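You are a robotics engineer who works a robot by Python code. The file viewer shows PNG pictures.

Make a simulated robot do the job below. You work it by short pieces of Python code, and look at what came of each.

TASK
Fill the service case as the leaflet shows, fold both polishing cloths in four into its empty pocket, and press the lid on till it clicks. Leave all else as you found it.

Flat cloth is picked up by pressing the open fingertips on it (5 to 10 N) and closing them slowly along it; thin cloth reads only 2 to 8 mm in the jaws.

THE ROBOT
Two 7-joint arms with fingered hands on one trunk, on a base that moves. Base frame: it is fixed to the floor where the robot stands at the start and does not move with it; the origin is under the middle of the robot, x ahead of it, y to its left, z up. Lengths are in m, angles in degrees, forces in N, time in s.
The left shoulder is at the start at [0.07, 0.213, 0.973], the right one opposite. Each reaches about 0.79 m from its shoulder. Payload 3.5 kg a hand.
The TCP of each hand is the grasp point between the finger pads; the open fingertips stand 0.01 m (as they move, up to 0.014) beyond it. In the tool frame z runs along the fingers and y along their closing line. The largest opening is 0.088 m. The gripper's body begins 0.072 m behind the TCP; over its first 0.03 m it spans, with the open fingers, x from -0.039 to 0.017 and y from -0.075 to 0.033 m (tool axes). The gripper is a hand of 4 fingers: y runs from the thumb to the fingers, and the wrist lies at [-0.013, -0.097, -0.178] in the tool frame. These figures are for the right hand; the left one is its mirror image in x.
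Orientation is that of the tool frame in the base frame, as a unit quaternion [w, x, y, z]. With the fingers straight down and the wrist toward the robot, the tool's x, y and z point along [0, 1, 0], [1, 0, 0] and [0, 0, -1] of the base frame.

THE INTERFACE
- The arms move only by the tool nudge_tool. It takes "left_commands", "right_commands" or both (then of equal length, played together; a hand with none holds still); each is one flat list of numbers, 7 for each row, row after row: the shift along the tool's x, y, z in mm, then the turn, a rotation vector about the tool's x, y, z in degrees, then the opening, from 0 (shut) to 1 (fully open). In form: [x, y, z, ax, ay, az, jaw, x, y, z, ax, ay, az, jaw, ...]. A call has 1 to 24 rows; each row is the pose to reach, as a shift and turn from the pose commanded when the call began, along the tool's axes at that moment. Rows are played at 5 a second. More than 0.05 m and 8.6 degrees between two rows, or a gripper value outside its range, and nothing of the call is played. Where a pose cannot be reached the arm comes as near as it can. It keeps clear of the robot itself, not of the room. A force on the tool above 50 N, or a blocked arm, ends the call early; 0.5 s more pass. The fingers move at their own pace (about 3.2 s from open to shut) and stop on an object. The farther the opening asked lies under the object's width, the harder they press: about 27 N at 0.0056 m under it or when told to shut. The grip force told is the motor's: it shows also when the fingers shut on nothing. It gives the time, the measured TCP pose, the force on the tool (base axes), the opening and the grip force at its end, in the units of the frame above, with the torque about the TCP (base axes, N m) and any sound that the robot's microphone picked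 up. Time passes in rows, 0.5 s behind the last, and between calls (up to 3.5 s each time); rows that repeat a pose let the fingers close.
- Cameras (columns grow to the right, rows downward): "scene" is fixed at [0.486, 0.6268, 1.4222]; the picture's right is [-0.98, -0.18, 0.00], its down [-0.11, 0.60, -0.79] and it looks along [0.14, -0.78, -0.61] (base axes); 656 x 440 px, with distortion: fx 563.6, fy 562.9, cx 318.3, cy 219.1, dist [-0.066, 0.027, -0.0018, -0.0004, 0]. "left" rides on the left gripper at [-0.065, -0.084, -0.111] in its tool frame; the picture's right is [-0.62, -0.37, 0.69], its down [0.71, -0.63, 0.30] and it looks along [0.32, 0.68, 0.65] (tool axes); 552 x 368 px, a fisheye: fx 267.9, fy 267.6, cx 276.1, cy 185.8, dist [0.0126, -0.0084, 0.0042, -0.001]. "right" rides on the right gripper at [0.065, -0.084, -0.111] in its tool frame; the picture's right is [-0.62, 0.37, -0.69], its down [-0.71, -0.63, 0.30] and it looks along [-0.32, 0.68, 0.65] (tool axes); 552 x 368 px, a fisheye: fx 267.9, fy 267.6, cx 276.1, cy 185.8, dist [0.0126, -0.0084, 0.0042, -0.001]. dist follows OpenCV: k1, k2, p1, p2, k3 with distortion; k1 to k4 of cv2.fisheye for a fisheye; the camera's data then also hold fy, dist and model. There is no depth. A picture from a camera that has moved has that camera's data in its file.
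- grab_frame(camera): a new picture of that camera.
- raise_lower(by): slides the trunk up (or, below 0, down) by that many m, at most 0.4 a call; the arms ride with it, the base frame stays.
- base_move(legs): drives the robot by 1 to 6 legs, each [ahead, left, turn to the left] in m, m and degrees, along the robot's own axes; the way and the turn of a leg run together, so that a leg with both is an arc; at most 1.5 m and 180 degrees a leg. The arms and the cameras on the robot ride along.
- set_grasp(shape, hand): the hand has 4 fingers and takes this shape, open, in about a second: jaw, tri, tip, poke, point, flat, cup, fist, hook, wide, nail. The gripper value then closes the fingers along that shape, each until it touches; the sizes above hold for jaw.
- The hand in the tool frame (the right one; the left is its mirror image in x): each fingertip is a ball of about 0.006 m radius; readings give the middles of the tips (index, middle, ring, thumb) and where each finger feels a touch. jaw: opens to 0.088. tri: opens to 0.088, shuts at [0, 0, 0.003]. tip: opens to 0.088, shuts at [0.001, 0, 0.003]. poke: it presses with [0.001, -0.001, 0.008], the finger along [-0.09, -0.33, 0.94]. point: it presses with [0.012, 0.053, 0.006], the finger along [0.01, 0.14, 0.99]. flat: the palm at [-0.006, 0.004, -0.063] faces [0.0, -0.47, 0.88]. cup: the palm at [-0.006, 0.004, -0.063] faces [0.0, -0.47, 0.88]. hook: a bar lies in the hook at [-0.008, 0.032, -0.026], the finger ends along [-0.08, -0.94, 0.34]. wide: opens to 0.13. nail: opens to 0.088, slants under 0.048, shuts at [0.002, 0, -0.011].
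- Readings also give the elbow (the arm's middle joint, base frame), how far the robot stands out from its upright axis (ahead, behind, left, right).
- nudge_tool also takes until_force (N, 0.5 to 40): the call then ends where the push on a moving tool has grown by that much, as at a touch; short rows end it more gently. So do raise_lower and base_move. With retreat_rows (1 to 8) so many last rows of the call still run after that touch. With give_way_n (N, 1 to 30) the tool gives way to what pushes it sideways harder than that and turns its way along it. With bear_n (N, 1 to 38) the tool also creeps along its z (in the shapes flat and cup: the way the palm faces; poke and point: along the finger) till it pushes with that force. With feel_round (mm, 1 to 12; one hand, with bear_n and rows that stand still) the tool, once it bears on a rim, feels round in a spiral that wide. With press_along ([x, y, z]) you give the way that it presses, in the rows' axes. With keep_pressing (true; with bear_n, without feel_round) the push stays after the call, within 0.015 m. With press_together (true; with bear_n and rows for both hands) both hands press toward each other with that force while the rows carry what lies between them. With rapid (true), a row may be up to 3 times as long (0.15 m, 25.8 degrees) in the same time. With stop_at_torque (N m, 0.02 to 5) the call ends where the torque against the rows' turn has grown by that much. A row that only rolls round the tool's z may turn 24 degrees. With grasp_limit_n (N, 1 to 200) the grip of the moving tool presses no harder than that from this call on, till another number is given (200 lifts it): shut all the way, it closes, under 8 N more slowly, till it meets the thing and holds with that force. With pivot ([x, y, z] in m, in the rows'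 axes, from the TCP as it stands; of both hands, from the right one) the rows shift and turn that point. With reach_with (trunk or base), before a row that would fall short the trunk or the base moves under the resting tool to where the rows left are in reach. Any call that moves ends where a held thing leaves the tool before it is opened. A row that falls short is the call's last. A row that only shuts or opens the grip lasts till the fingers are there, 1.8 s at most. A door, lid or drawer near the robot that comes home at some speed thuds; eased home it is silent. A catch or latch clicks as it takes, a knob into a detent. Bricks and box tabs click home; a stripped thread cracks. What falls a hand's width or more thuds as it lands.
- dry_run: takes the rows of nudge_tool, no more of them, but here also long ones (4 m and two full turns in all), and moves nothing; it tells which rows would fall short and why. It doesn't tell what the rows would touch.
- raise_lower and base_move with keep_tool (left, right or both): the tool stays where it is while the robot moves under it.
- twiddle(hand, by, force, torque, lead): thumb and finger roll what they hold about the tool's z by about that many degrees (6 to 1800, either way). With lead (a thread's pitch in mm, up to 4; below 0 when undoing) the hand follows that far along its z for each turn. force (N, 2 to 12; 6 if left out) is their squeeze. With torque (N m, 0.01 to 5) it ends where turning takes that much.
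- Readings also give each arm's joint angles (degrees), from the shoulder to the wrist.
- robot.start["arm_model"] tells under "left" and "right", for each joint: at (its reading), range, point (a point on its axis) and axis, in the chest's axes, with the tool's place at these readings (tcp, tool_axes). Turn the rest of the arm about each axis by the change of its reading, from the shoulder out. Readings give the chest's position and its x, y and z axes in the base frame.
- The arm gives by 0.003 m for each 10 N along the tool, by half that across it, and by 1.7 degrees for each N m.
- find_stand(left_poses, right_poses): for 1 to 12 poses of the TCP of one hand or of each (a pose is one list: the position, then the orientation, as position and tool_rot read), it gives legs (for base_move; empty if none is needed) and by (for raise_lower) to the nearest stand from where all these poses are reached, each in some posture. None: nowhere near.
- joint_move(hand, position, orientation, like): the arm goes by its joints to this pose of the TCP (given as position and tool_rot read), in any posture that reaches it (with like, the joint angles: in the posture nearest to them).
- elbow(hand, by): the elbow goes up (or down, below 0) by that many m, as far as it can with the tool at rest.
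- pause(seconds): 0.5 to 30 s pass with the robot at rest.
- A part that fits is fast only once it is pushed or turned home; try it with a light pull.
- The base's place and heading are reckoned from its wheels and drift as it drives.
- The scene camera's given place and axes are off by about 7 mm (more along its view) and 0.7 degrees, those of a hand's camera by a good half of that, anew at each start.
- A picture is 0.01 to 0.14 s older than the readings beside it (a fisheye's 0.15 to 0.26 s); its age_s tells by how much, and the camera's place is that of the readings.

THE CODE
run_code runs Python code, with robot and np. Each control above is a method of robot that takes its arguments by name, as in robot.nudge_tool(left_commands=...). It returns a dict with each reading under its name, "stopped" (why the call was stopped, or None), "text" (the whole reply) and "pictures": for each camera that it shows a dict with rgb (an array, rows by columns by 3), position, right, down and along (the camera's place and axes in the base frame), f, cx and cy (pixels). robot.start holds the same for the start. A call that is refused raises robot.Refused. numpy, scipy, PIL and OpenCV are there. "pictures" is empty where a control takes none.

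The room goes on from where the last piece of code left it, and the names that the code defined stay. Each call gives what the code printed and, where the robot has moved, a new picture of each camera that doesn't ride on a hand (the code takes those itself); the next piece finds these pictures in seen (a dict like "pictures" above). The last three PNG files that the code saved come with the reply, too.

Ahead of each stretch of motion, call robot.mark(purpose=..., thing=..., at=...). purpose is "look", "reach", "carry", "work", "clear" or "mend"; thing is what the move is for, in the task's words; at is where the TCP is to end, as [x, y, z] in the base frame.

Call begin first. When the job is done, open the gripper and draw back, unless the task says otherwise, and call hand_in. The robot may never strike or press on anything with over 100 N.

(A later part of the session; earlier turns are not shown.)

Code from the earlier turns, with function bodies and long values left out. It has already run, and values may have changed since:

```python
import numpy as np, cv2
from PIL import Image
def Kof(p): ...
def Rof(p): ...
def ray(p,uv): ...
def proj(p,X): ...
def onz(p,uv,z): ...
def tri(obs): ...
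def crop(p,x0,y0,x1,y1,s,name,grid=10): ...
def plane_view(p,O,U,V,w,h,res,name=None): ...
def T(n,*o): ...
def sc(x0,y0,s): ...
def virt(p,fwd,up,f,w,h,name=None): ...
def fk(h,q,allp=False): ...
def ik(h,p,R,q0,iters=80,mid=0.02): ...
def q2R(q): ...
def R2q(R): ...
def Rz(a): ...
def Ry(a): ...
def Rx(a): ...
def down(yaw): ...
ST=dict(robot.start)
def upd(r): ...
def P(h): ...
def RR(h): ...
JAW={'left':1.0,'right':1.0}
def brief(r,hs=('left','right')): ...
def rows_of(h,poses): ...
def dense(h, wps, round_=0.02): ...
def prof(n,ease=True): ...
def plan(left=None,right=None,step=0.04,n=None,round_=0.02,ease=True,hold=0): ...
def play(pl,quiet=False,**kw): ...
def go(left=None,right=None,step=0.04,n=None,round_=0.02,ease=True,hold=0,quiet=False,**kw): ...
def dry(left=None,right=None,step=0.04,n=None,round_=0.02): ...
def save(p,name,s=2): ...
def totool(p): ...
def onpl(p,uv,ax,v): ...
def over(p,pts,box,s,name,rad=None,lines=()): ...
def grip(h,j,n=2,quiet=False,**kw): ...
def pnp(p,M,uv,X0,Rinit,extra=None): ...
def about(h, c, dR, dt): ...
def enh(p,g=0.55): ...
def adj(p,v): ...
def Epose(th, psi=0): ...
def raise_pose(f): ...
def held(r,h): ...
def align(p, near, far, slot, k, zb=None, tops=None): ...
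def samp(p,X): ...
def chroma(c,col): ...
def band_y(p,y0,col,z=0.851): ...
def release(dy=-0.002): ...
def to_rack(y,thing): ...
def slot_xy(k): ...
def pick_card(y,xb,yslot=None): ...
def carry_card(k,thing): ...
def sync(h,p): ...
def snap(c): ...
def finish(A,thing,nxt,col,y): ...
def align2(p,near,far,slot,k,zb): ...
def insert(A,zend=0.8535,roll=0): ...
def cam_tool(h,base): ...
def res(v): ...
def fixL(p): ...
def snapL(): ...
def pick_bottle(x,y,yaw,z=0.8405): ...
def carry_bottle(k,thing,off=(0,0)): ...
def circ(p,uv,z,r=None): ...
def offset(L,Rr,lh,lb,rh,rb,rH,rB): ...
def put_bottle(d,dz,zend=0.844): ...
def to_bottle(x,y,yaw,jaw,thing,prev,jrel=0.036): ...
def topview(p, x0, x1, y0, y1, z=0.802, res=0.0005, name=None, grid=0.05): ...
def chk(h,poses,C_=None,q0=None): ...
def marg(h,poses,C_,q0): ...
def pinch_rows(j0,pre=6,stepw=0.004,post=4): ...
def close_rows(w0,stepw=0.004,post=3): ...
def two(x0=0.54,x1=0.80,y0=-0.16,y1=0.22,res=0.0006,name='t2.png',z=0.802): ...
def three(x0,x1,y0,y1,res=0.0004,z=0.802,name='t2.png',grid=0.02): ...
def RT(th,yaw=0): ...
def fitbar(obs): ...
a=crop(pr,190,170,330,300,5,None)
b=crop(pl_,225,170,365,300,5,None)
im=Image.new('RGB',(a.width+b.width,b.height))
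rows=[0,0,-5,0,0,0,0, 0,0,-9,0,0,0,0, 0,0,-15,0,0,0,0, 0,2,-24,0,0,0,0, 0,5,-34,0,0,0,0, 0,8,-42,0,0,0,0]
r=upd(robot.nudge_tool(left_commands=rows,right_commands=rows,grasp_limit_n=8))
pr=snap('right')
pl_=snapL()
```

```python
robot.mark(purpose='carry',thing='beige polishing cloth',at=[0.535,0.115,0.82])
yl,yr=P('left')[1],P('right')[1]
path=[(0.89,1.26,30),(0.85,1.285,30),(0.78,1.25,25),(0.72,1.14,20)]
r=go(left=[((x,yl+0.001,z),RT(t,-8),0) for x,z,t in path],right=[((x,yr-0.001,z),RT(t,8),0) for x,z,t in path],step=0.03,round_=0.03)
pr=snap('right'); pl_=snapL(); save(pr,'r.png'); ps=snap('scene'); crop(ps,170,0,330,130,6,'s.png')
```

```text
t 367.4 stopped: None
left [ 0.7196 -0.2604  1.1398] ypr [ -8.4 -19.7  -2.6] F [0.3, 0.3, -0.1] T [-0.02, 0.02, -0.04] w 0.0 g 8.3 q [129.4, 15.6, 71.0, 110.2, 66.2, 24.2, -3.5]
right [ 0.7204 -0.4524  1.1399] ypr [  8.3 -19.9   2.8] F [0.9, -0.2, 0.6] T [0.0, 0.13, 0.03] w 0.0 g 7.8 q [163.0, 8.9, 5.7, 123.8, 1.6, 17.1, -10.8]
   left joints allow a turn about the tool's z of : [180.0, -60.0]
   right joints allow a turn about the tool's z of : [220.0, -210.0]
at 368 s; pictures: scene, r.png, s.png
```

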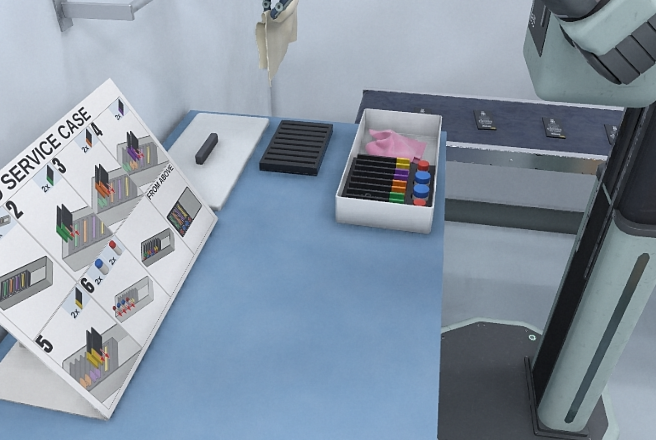

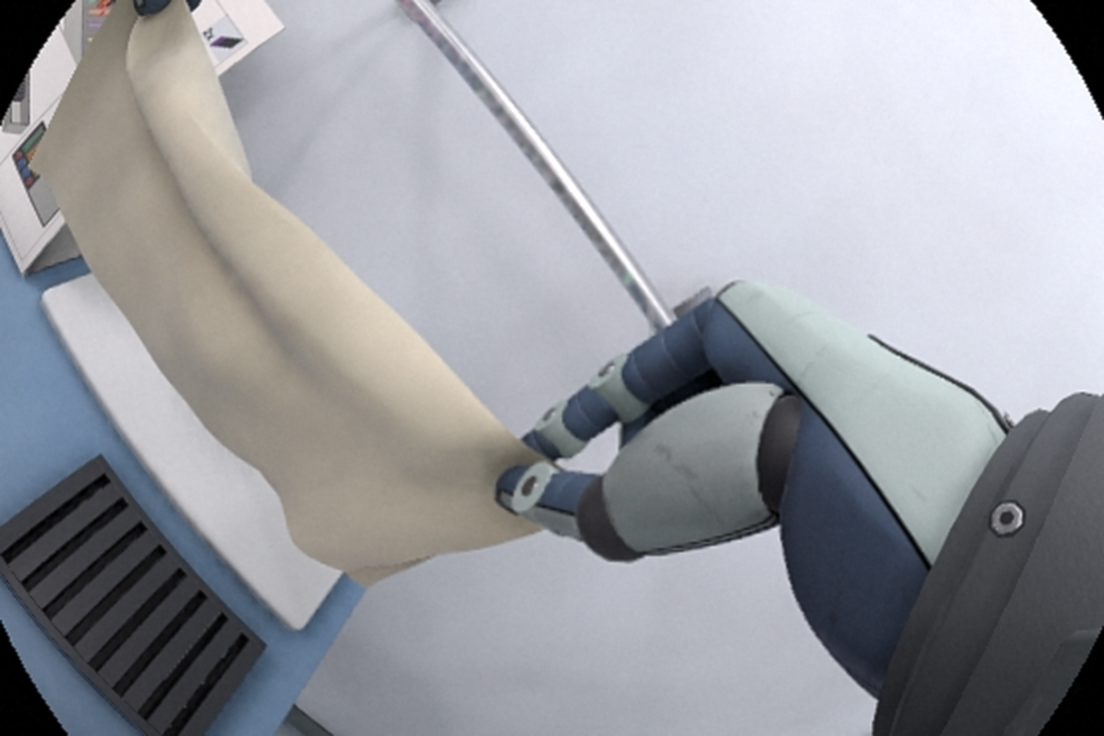

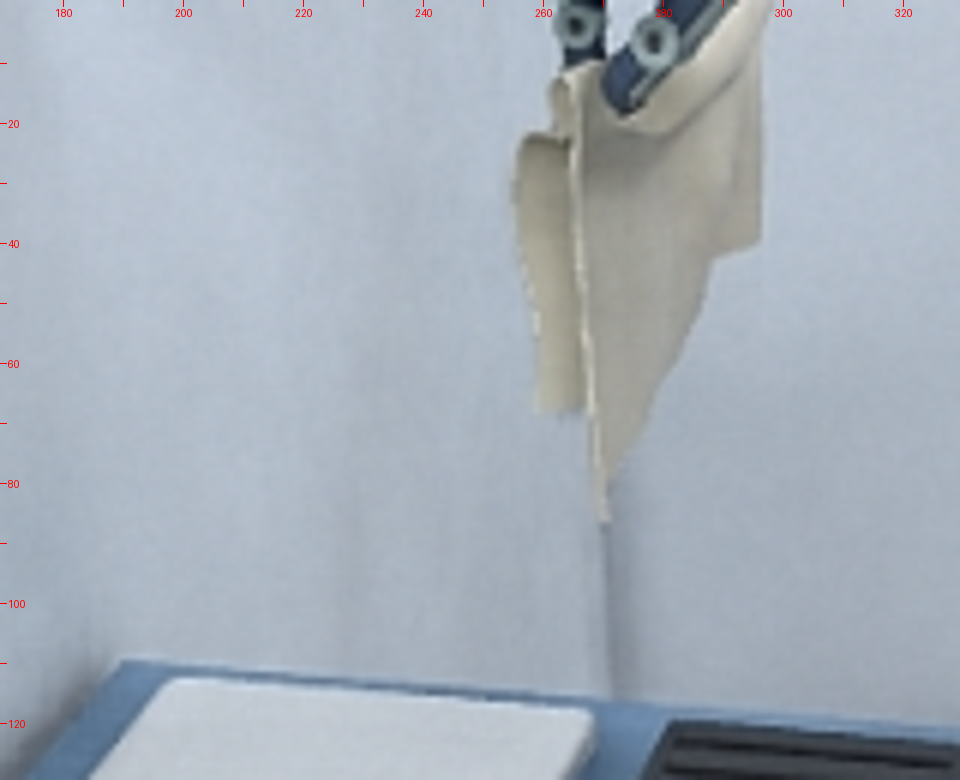

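```python
r=upd(robot.base_move(legs=[[-0.09,0.295,0]])); brief(r)
r=upd(robot.raise_lower(by=-0.08)); brief(r); C=np.array(ST['chest position']); print(C,ST['robot x, y, heading'])
dy=P('left')[1]-P('right')[1]; yl=0.118; yr=yl-dy
path=[(0.665,0.96,15),(0.665,0.915,15),(0.645,0.897,15),(0.60,0.875,18),(0.56,0.845,20),(0.54,0.822,20)]
wl=[((x,yl,z),RT(t,-8),0) for x,z,t in path]; wr=[((x,yr,z),RT(t,8),0) for x,z,t in path]
dry(left=wl,right=wr)
```

```text
t 371.2 stopped: None
left [0.6288 0.0247 1.1404] ypr [ -8.8 -19.7  -2.9] F [0.0, 0.2, -0.1] T [-0.03, -0.01, -0.02] w 0.0 g 7.9 q [129.4, 15.5, 71.0, 110.1, 66.2, 24.1, -3.6]
right [ 0.6284 -0.167   1.1408] ypr [  7.9 -20.    2.6] F [0.9, -0.2, 0.2] T [0.02, 0.09, 0.04] w 0.0 g 8.1 q [163.0, 8.9, 5.7, 123.8, 1.6, 17.0, -10.8]
t 372.8 stopped: None
left [0.6284 0.0234 1.0615] ypr [ -8.8 -19.9  -2.7] F [0.2, 0.3, 0.0] T [-0.03, 0.03, -0.06] w 0.0 g 8.2 q [129.4, 15.5, 71.1, 110.1, 66.3, 24.1, -3.5]
right [ 0.6277 -0.1686  1.0612] ypr [  7.9 -20.    2.6] F [0.6, -0.3, 0.3] T [0.01, 0.09, 0.02] w 0.0 g 7.9 q [163.1, 8.8, 5.6, 123.8, 1.5, 17.0, -10.8]
[0.0884 0.0129 1.129 ] [0.0817, 0.0147, -0.7]
every row is in reach
left fingertips at the last pose, as now bent (base frame): [[0.549, 0.115, 0.819], [0.523, 0.127, 0.866], [0.521, 0.143, 0.871], [0.538, 0.117, 0.818]]
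right fingertips at the last pose, as now bent (base frame): [[0.546, -0.071, 0.819], [0.524, -0.083, 0.866], [0.522, -0.097, 0.871], [0.536, -0.075, 0.817]]
at 373 s; pictures: scene
```

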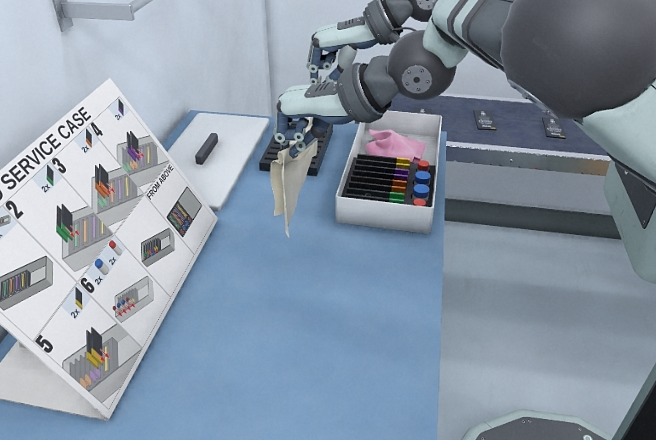

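```python
ps=seen['scene']; print(onpl(ps,(289,237),1,0.048),onpl(ps,(274,215),1,0.048))
path=[(0.668,0.97,15),(0.665,0.922,15),(0.64,0.903,15),(0.595,0.878,18),(0.558,0.845,20),(0.54,0.822,20)]
wl=[((x,yl,z),RT(t,-8),0) for x,z,t in path]; wr=[((x,yr,z),RT(t,8),0) for x,z,t in path]
r=go(left=wl,right=wr,n=24,round_=0.015)
pr=snap('right'); pl_=snapL(); ps=snap('scene'); save(pr,'r.png'); save(pl_,'l.png'); three(0.50,0.72,-0.12,0.16,res=0.0005,z=0.801)
```

```text
[[0.6311 0.048  0.933 ]] [[0.6505 0.048  0.9681]]
t 379.9 stopped: None
left [0.5405 0.118  0.8205] ypr [ -8.8 -19.5  -3.2] F [0.3, 0.4, 0.2] T [-0.03, 0.04, -0.05] w 0.0 g 7.7 q [100.3, 29.2, 46.7, 129.9, 37.5, 72.0, -18.6]
right [ 0.5413 -0.0736  0.8212] ypr [  8.5 -19.8   3.1] F [0.7, -0.6, 0.4] T [0.05, 0.09, 0.07] w 0.0 g 7.7 q [114.9, -10.7, 26.9, 127.6, 52.5, 63.2, 38.8]
   left joints allow a turn about the tool's z of : [0.0, 0.0]
   right joints allow a turn about the tool's z of : [0.0, 0.0]
at 380 s; pictures: scene, r.png, l.png, t2.png
```

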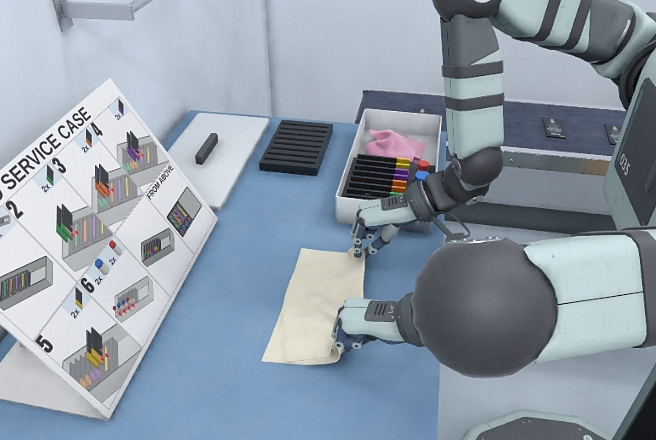

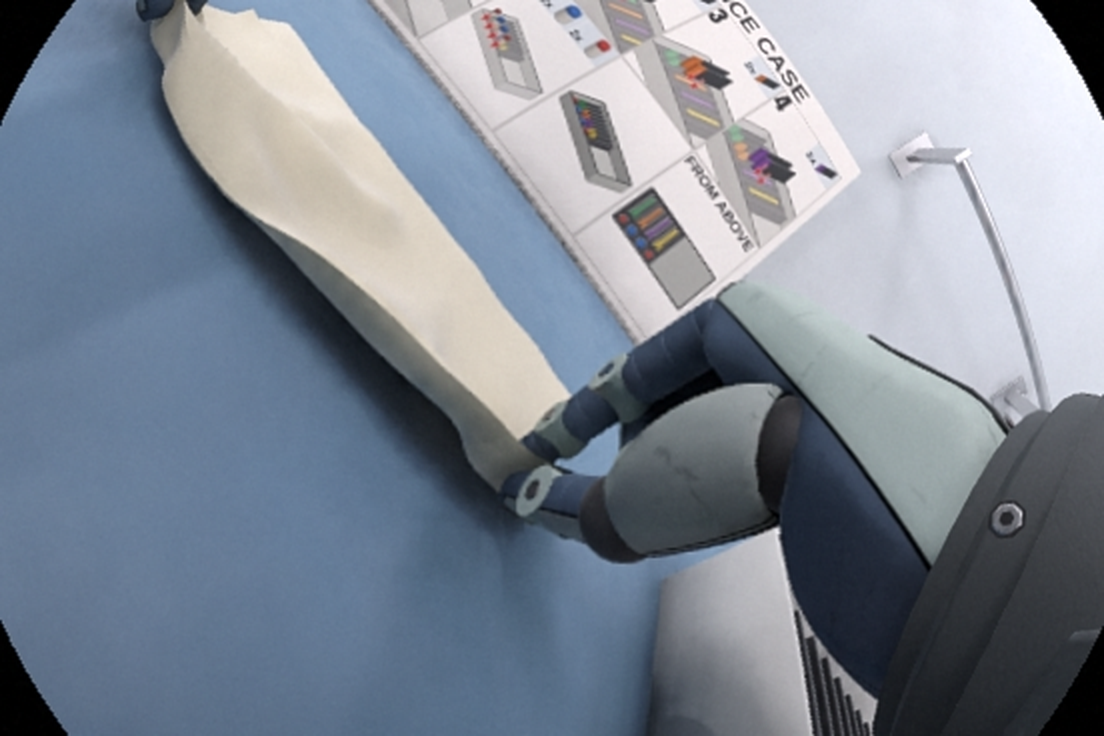

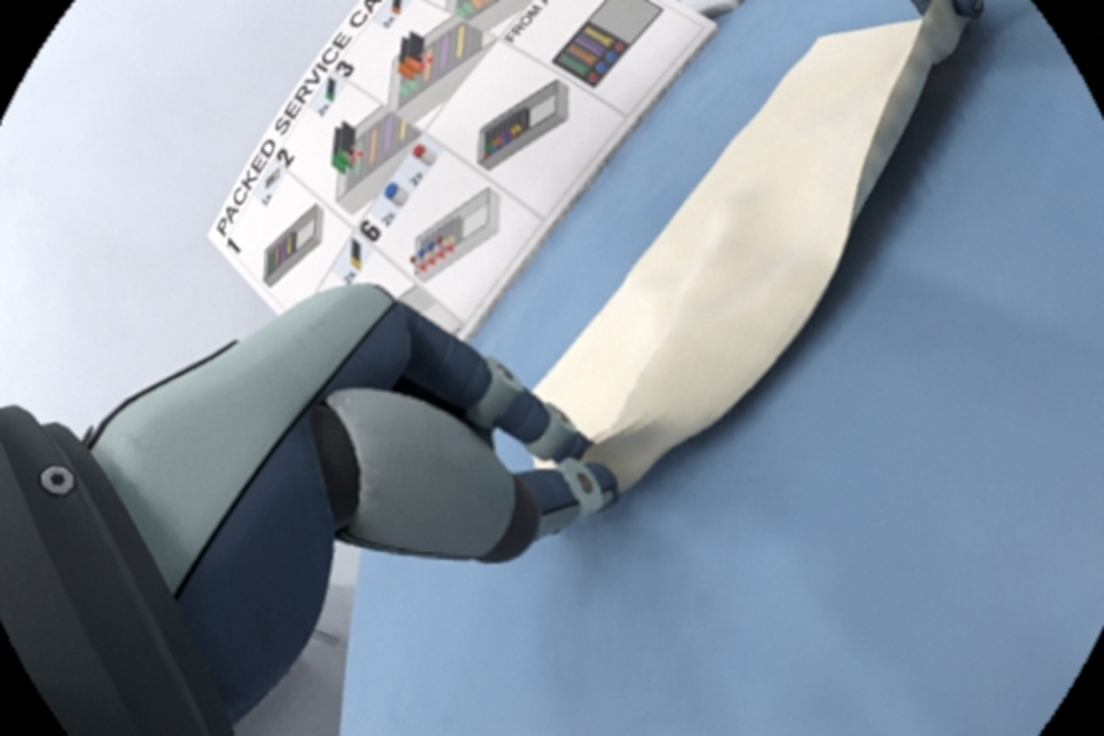

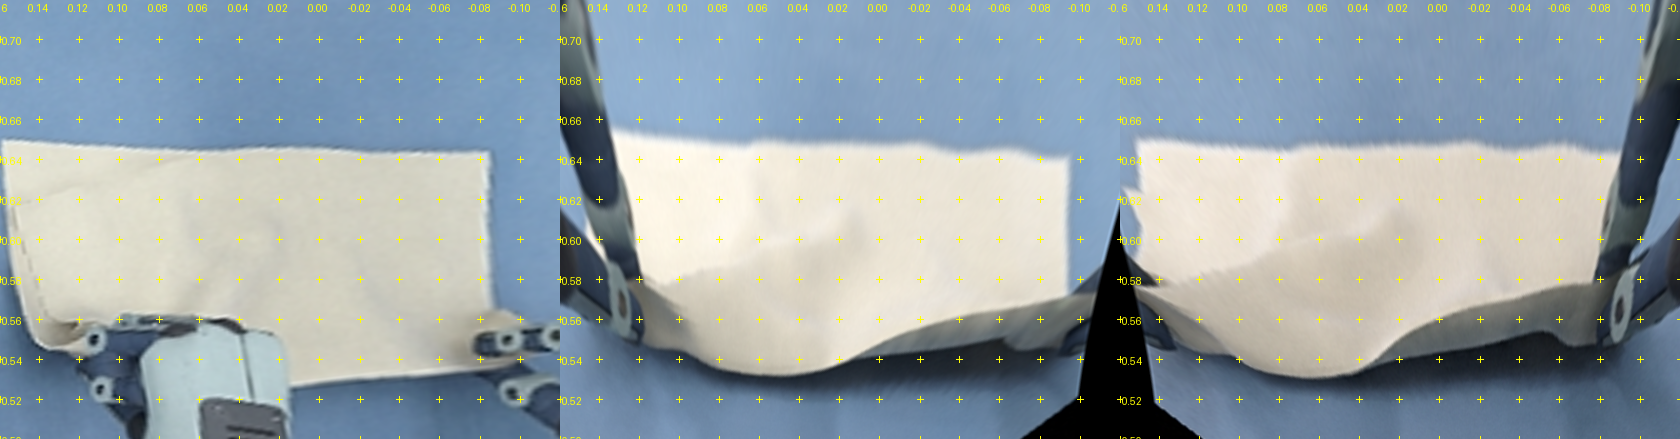

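```python
pL=P('left'); pR=P('right')
robot.mark(purpose='clear',thing='beige polishing cloth',at=[0.56,0.12,0.90])
def rel(p,R,dy):
    return [(p,R,0.36)]*5+[(p+np.array([-0.002,0,0.005])*k,R,0.36) for k in (1,2.5,5)]+[(p+np.array([-0.008+0.004*k,dy*k,0.025+0.016*k]),R,0.36) for k in (1,2,3,3.5)]
r=play({'left':rel(pL,RR('left'),0.002),'right':rel(pR,RR('right'),0.0)})
pr=snap('right'); pl_=snapL(); ps=snap('scene'); save(pr,'r.png'); three(0.49,0.69,-0.12,0.17,res=0.0005,z=0.801)
def gray(p,x0,x1,y0,y1,name,z=0.801,res=0.0003):
    im=np.array(topview(p,x0,x1,y0,y1,z=z,res=res,grid=0)).astype(float).mean(2)
    hp=im-cv2.GaussianBlur(im,(0,0),12); g=np.clip(128+hp*14,0,255).astype(np.uint8)
    I=Image.fromarray(g).convert('RGB'); from PIL import ImageDraw; d=ImageDraw.Draw(I)
    for x in np.arange(np.ceil(x0/.02)*.02,x1,.02):
        Y=(x1-x)/res; d.text((2,Y-5),'%.2f'%x,fill=(255,0,0))
        for y in np.arange(np.ceil(y0/.02)*.02,y1,.02):
            X=(y1-y)/res; d.line([X-3,Y,X+3,Y],fill=(255,0,0)); d.line([X,Y-3,X,Y+3],fill=(255,0,0))
    for y in np.arange(np.ceil(y0/.02)*.02,y1,.02): d.text(((y1-y)/res-12,2),'%.2f'%y,fill=(255,0,0))
    if name: I.save(name)
    return I
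a=gray(ps,0.50,0.68,-0.12,0.17,None); b=gray(pl_,0.50,0.68,-0.12,0.17,None)
im=Image.new('RGB',(a.width,a.height*2)); im.paste(a,(0,0)); im.paste(b,(0,a.height)); im.save('g.png')
```

```text
t 383.6 stopped: None
left [0.547  0.1242 0.9023] ypr [ -8.8 -19.7  -3. ] F [0.4, 0.4, 0.2] T [-0.03, 0.06, -0.06] w 0.0326 g 0.1 q [108.1, 30.8, 62.7, 137.1, 73.6, 58.7, 8.3]
right [ 0.5469 -0.0736  0.9022] ypr [  8.7 -19.9   3.2] F [0.6, -0.4, 0.2] T [0.03, 0.05, 0.04] w 0.0333 g 0.2 q [132.1, -1.9, 33.3, 135.5, 45.3, 53.1, 27.2]
   left joints allow a turn about the tool's z of : [0.0, 0.0]
   right joints allow a turn about the tool's z of : [0.0, 0.0]
at 384 s; pictures: scene, r.png, t2.png, g.png
```

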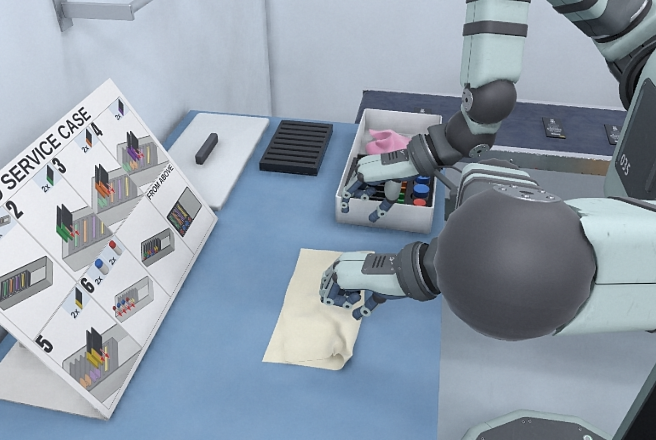

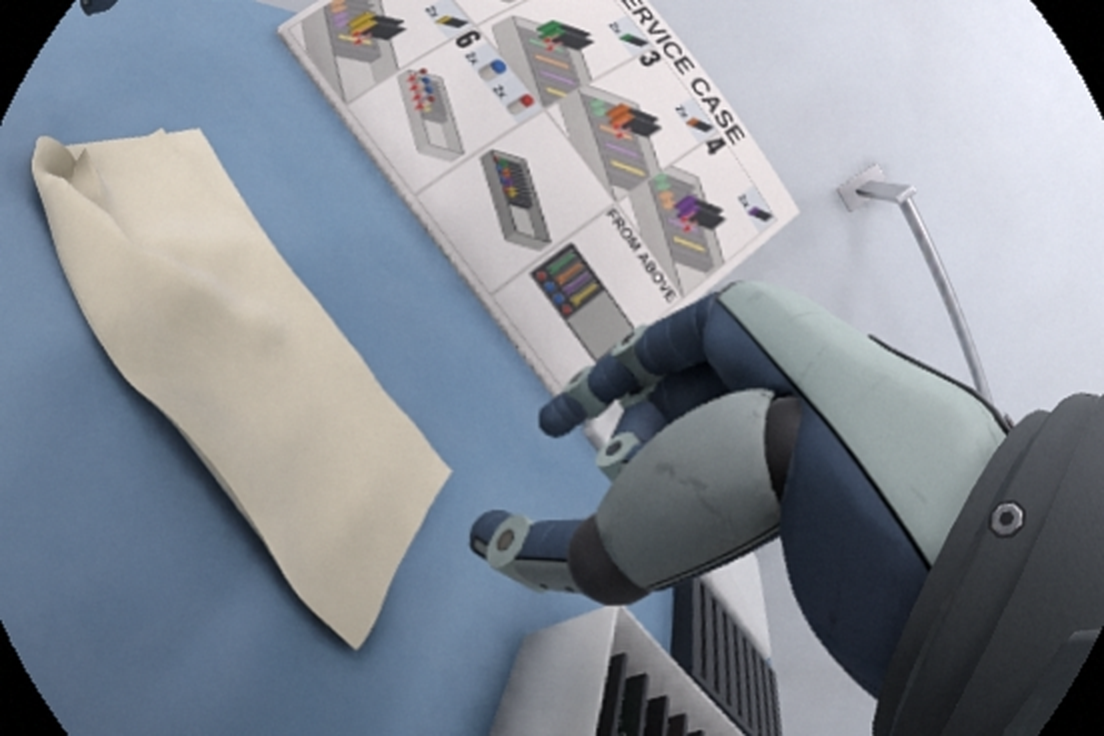

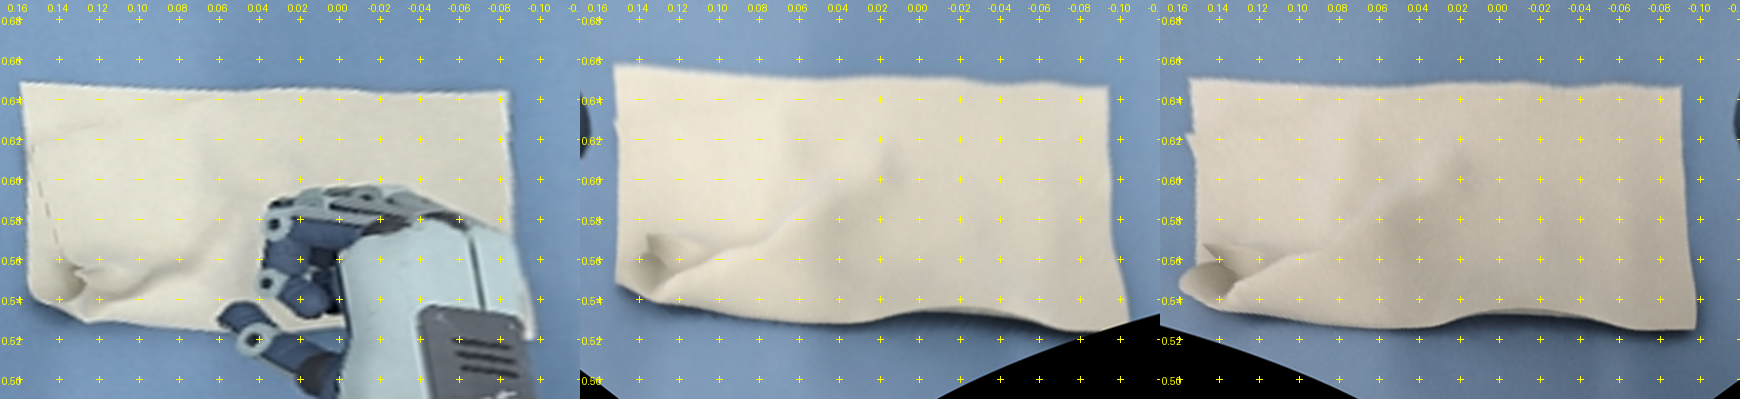

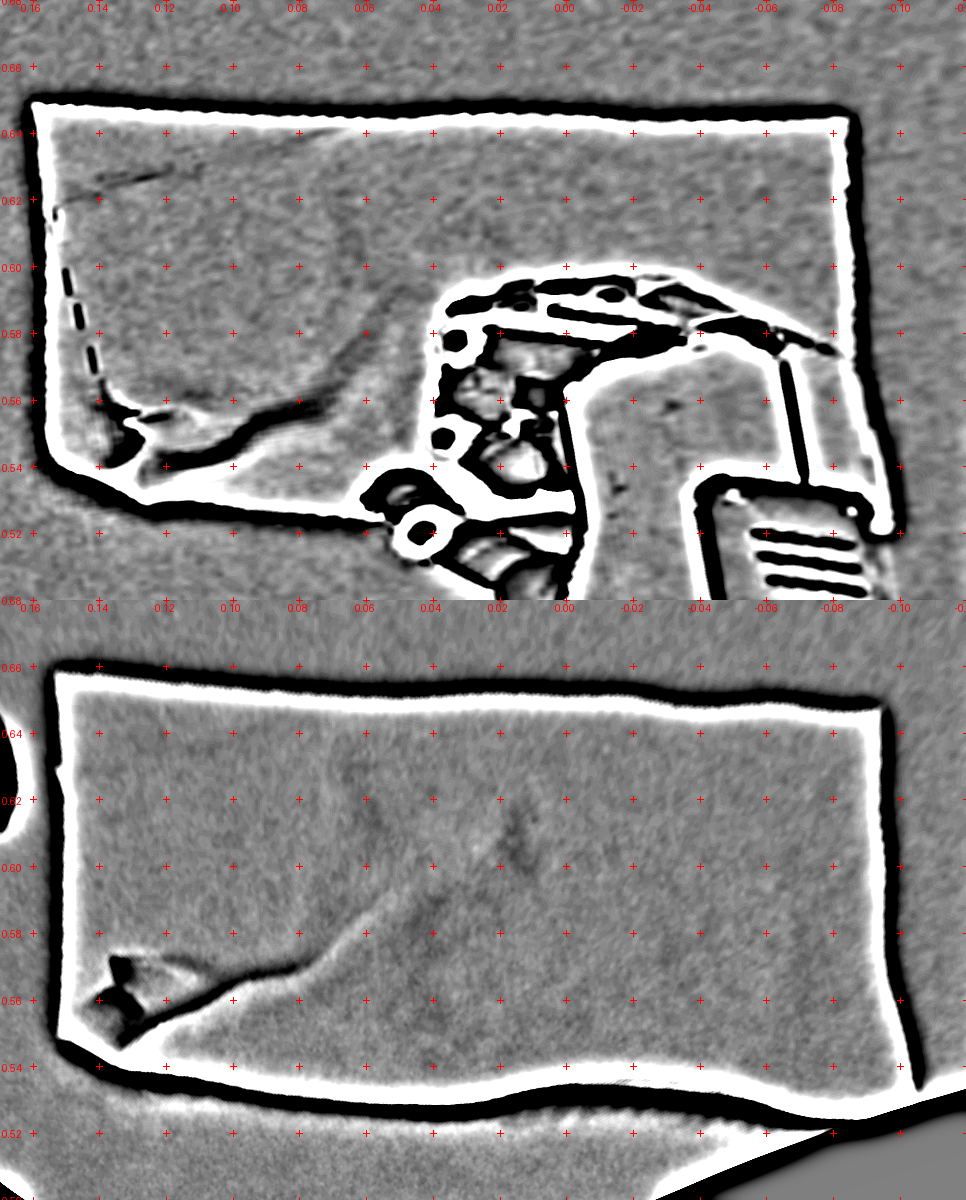

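```python
robot.mark(purpose='work',thing='beige polishing cloth',at=[0.63,0.13,0.812])
jj=0.1
RLs=down(-50); RRs=down(5)
wl=[((0.60,0.13,0.86),RT(5,-40),jj),((0.612,0.132,0.83),RLs,jj),((0.612,0.132,0.8135),RLs,jj)]
wr=[((0.615,-0.035,0.86),RT(5,5),jj),((0.627,-0.03,0.83),RRs,jj),((0.627,-0.03,0.8135),RRs,jj)]
pl=plan(left=wl,right=wr,step=0.035,round_=0.01)
for h in pl: pl[h]=[(p,R,jj) for p,R,j in pl[h]]
r=play(pl)
def wrow(h,d,j): 
    v=RR(h).T@np.array(d)*1000; return [float(v[0]),float(v[1]),float(v[2]),0,0,0,j]
rl=[];rr=[]
for k in range(4): rl+=wrow('left',[0,0,-0.001],jj); rr+=wrow('right',[0,0,-0.001],jj)
for k in range(1,7): rl+=wrow('left',[0.018*k/6,0.001*k/6,-0.001],jj); rr+=wrow('right',[-0.021*k/6,0,-0.001],jj)
r=upd(robot.nudge_tool(left_commands=rl,right_commands=rr,bear_n=2.2)); brief(r)
pr=snap('right'); pl_=snapL(); ps=snap('scene')
a=gray(ps,0.50,0.68,-0.12,0.17,None,res=0.0004); b=gray(pl_,0.50,0.68,-0.12,0.17,None,res=0.0004); c=gray(pr,0.50,0.68,-0.12,0.17,None,res=0.0004)
im=Image.new('RGB',(a.width,a.height*3)); im.paste(a,(0,0)); im.paste(b,(0,a.height)); im.paste(c,(0,2*a.height)); im.save('g.png'); save(pr,'r.png'); save(pl_,'l.png')
```

```text
t 386.4 stopped: None
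left [0.6118 0.1323 0.8128] ypr [-49.8  -0.1   0. ] F [0.4, 0.3, 0.0] T [-0.02, 0.05, -0.04] w 0.007 g 0.1 q [97.0, 41.6, 60.8, 99.5, 28.1, 3.7, -83.5]
right [ 0.6273 -0.0297  0.8128] ypr [ 4.9  0.1 -0.3] F [-0.1, -0.2, 0.7] T [0.01, 0.02, 0.01] w 0.0089 g 0.1 q [116.0, -3.5, 31.9, 97.8, 30.5, 17.8, 2.6]
   left joints allow a turn about the tool's z of : [200.0, -100.0]
   right joints allow a turn about the tool's z of : [70.0, -140.0]
t 388.9 stopped: None
left [0.6294 0.1331 0.8093] ypr [-49.8  -0.1   0. ] F [0.4, 0.3, -0.1] T [-0.04, 0.04, -0.04] w 0.0096 g 0.0 q [96.3, 39.3, 60.5, 94.4, 27.3, 0.9, -84.3]
right [ 0.6073 -0.0297  0.8111] ypr [ 4.9  0.1 -0.3] F [0.8, -0.3, 3.1] T [-0.01, 0.01, -0.01] w 0.0085 g 6.6 q [116.9, -3.7, 32.5, 102.5, 32.0, 21.0, 5.6]
   left joints allow a turn about the tool's z of : [120.0, -100.0]
   right joints allow a turn about the tool's z of : [70.0, -160.0]
at 389 s; pictures: scene, g.png, r.png, l.png
```

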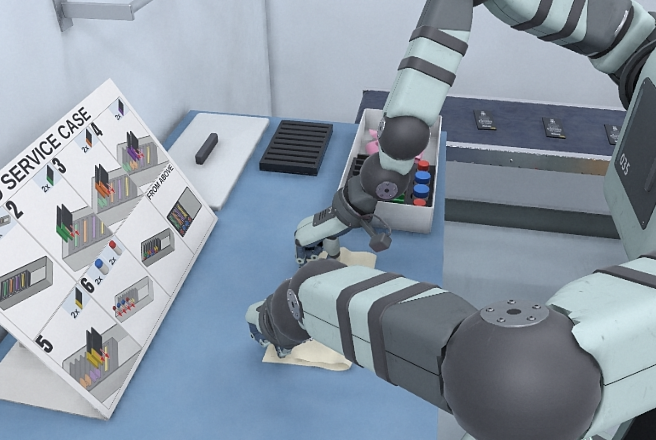

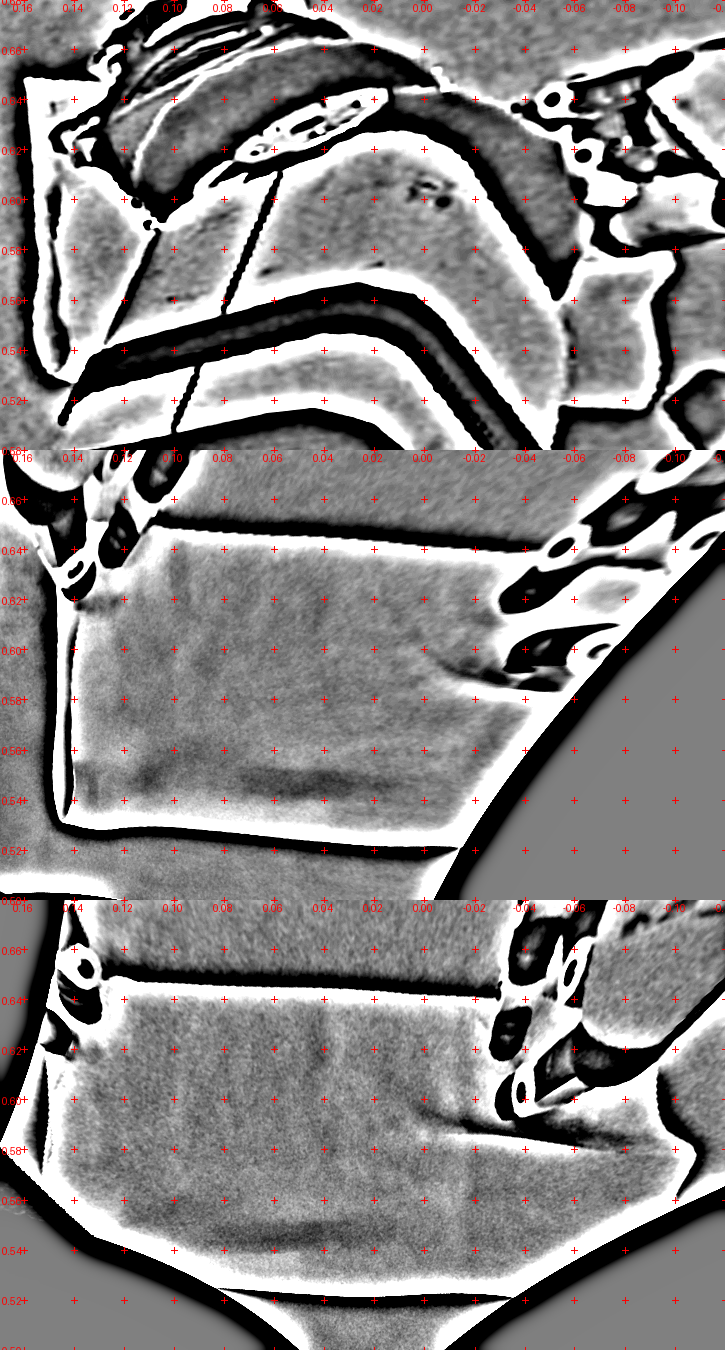

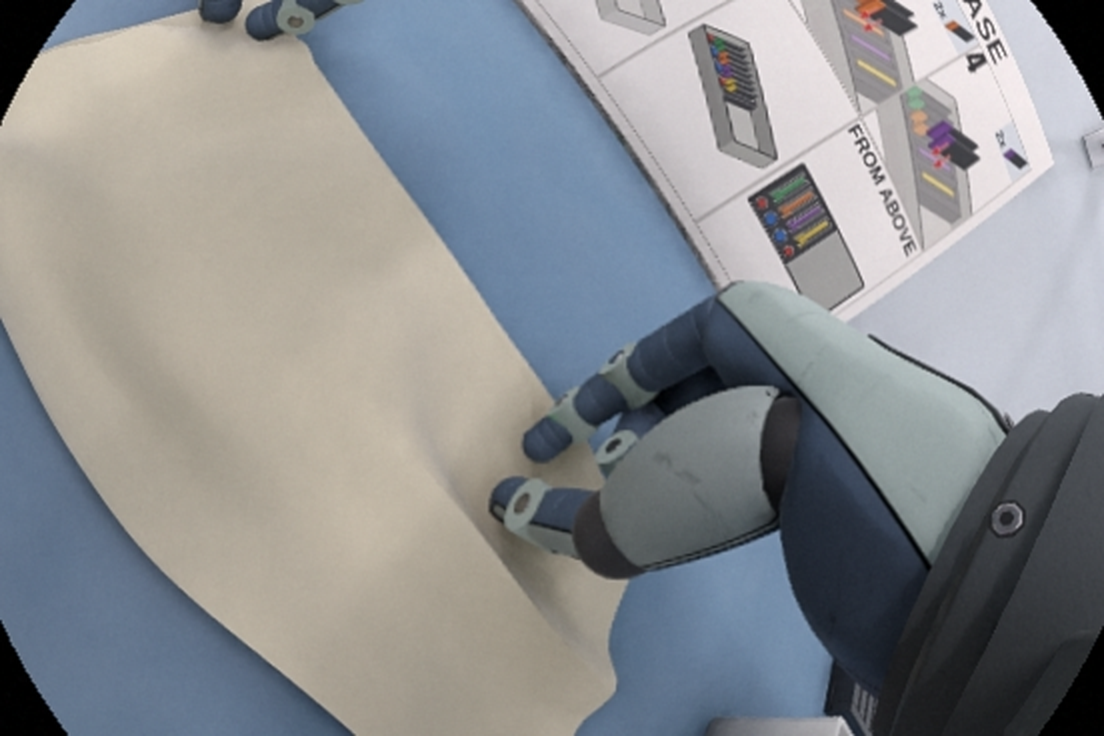

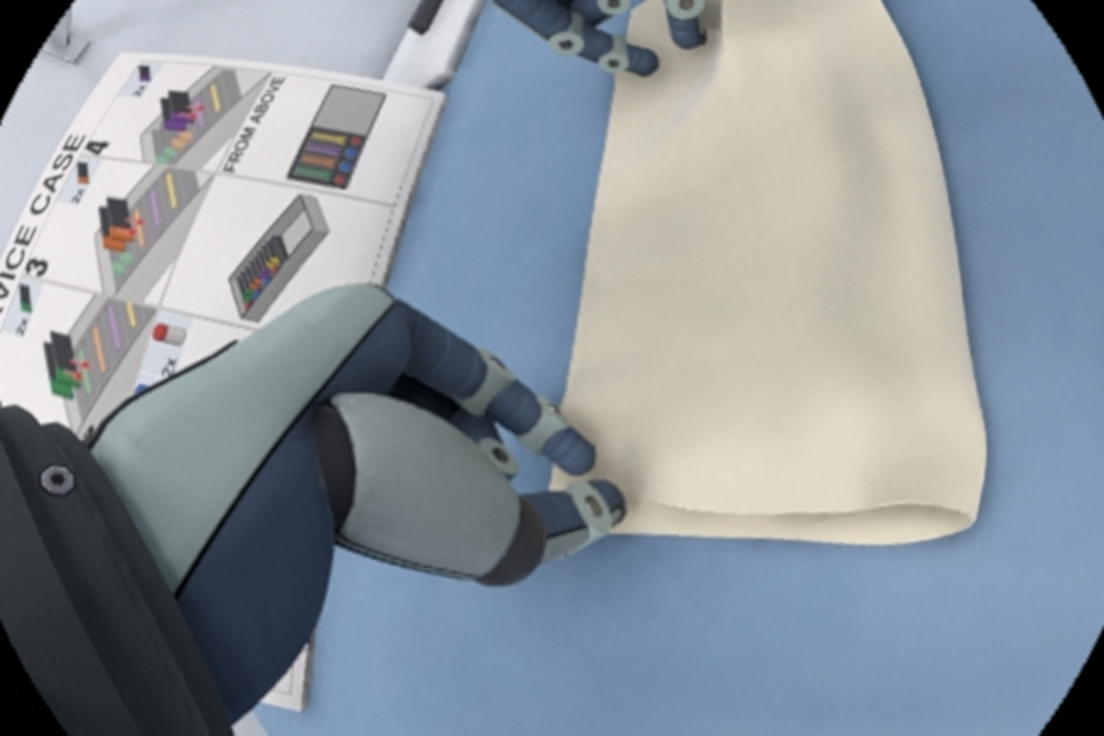

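```python
pL=P('left'); pR=P('right')
robot.mark(purpose='reach',thing='beige polishing cloth',at=[0.64,0.028,0.81])
r=go(left=[(pL+[0,0,0.03],None,0.2),((0.665,0.085,0.87),down(-88),0.34)],right=[(pR+[0,0,0.03],None,0.2),((0.54,0.01,0.87),down(0),0.45)],step=0.03)
def avg(c,n=8):
    f={'left':snapL}.get(c,lambda:snap(c)); ps_=[f() for _ in range(n)]; p=dict(ps_[-1]); p['rgb']=np.mean([q['rgb'].astype(np.float32) for q in ps_],0).round().astype(np.uint8); 
    print(c,'frame diff',np.abs(ps_[0]['rgb'].astype(float)-ps_[1]['rgb']).mean()); return p
pr=avg('right'); pl_=avg('left'); ps=avg('scene')
def gray3(x0=0.50,x1=0.68,y0=-0.12,y1=0.17,res=0.0004):
    ims=[gray(p,x0,x1,y0,y1,None,res=res) for p in(ps,pl_,pr)]
    im=Image.new('RGB',(ims[0].width,ims[0].height*3))
    for i,a in enumerate(ims): im.paste(a,(0,i*a.height))
    im.save('g.png')
gray3(); save(pr,'r.png'); save(pl_,'l.png')
```

```text
t 391.7 stopped: None
left [0.6641 0.0844 0.8701] ypr [-87.9   0.2  -0.3] F [0.5, 0.4, 0.0] T [-0.05, 0.07, -0.04] w 0.0281 g 0.2 q [102.5, 20.3, 54.2, 65.5, 26.8, -42.8, -108.9]
right [0.5399 0.0105 0.8692] ypr [ 0.2 -0.  -0.2] F [0.0, -0.2, 0.9] T [0.02, 0.05, 0.0] w 0.0385 g 0.1 q [128.7, -10.5, 44.7, 115.5, 46.5, 16.7, 28.2]
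   left joints allow a turn about the tool's z of : [40.0, -150.0]
   right joints allow a turn about the tool's z of : [20.0, -230.0]
right frame diff 2.549045959357278
left frame diff 1.8143001076454526
scene frame diff 1.1514089061345159
at 392 s; pictures: scene, g.png, r.png, l.png
```

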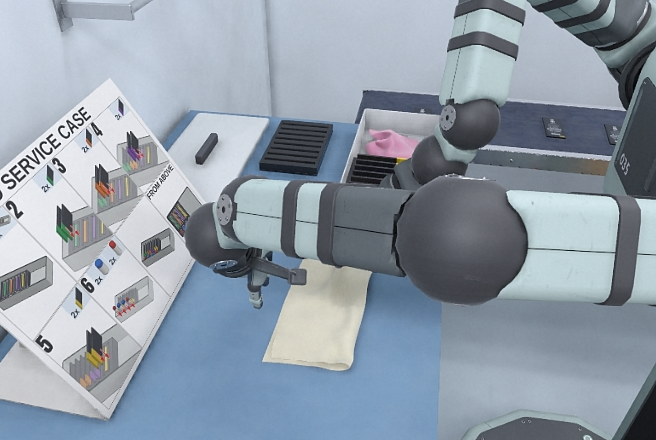

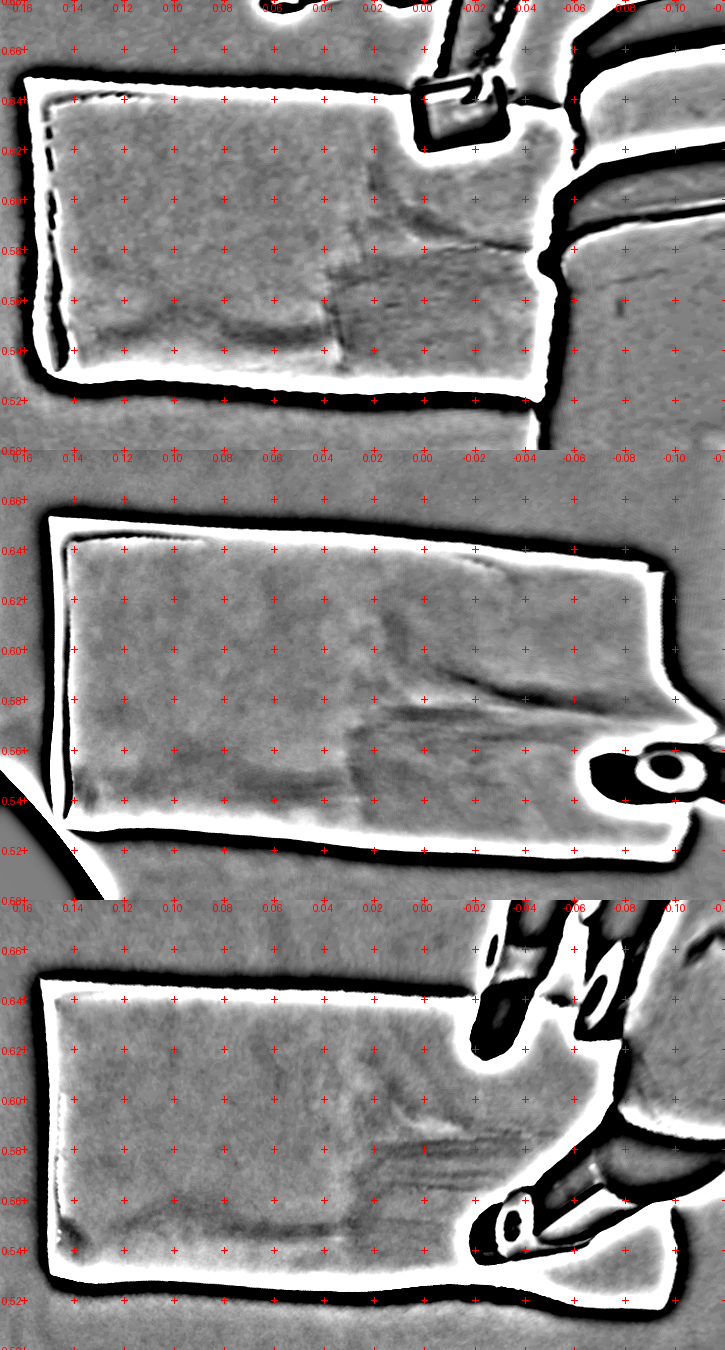

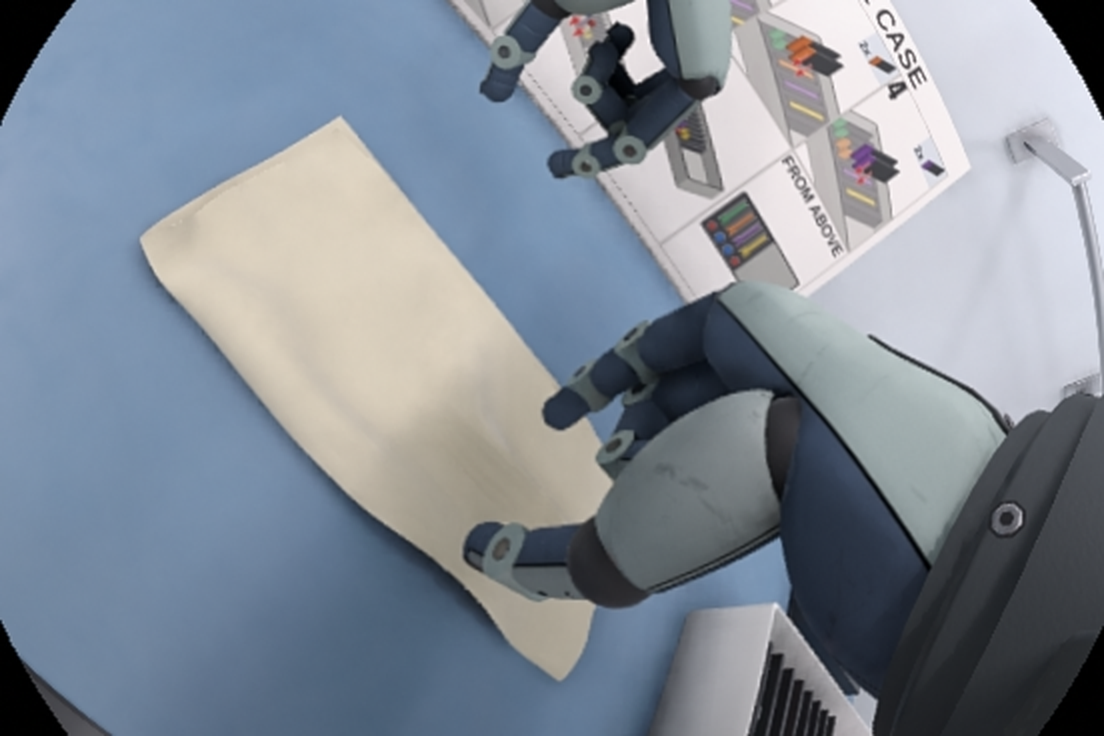

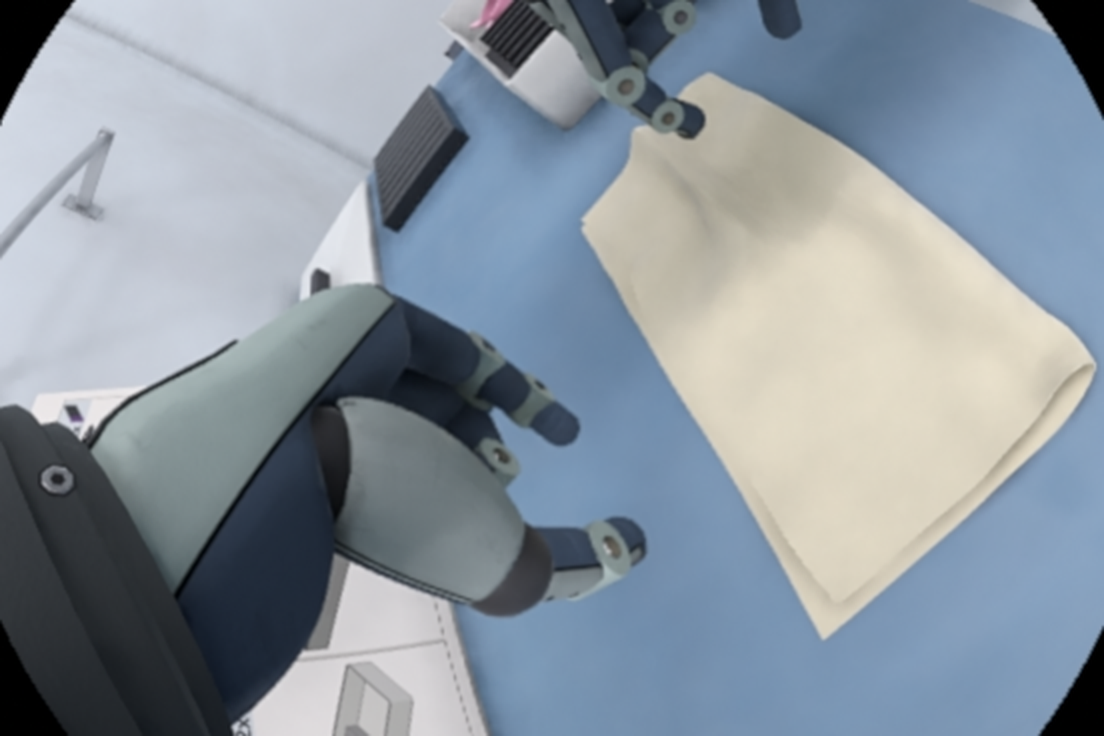

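```python
RF=down(-94)
r=go(left=[((0.636,0.028,0.835),RF,0.5),((0.634,0.026,0.812),RF,0.5)],right=[((0.515,0.015,0.87),down(0),0.45)],step=0.025,round_=0.01)
robot.mark(purpose='work',thing='beige polishing cloth',at=[0.634,0.026,0.808])
r=upd(robot.nudge_tool(left_commands=[0,0,2,0,0,0,0.5]*7,bear_n=9,grasp_limit_n=9)); brief(r,('left',)); print(ST['left_fingertips'])
if not r['stopped']:
    r=upd(robot.nudge_tool(left_commands=close_rows(0.044))); JAW['left']=0.0
    brief(r,('left',)); print(ST['left_fingertips'])
pr=avg('right',4); pl_=avg('left',4); ps=avg('scene',4); gray3(); save(pr,'r.png'); save(pl_,'l.png')
```

```text
t 393.6 stopped: None
left [0.633  0.0261 0.8116] ypr [-94.    0.2   0.5] F [0.5, 0.2, 0.0] T [-0.04, 0.07, -0.03] w 0.0418 g 0.0 q [95.6, 13.5, 55.3, 65.5, 25.4, -37.1, -111.3]
right [0.5161 0.0152 0.8699] ypr [-0.3  0.1 -0.1] F [0.0, -0.3, 0.8] T [0.02, 0.04, 0.01] w 0.0385 g 0.0 q [130.1, -12.7, 47.4, 119.2, 49.4, 16.8, 34.4]
   left joints allow a turn about the tool's z of : [40.0, -80.0]
   right joints allow a turn about the tool's z of : [10.0, -190.0]
t 395.4 stopped: None
left [0.6335 0.0257 0.8102] ypr [-94.    0.1   0.3] F [-0.8, 0.5, 9.5] T [0.03, 0.06, -0.01] w 0.044 g 0.0 q [95.3, 13.1, 55.1, 64.8, 25.0, -37.4, -111.3]
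   left_mean force : [-0.32, 0.78, 9.75]
   right_mean force : [-0.07, -0.15, 0.94]
   left joints allow a turn about the tool's z of : [40.0, -70.0]
[[0.0001, 0.0273, 0.0037], [0.0079, -0.0027, -0.0387], [0.0213, -0.0061, -0.0477], [0.0004, -0.0292, 0.002]]
t 399.0 stopped: None
left [0.6331 0.0264 0.8095] ypr [-94.1  -0.    0.2] F [-0.6, 1.2, 7.0] T [-0.01, 0.06, -0.03] w 0.0107 g 9.1 q [95.2, 13.4, 55.1, 65.0, 24.8, -37.3, -111.5]
   left_mean force : [-0.04, 0.78, 7.36]
   right_mean force : [-0.12, -0.13, 0.99]
   left joints allow a turn about the tool's z of : [40.0, -70.0]
[[-0.0009, 0.007, 0.0016], [0.0067, -0.0018, -0.0493], [0.0208, -0.0038, -0.0554], [0.0002, -0.0071, 0.0011]]
right frame diff 9.130876194601974
left frame diff 1.6911707755723588
scene frame diff 1.1526723022912047
at 399 s; pictures: scene, g.png, r.png, l.png
```

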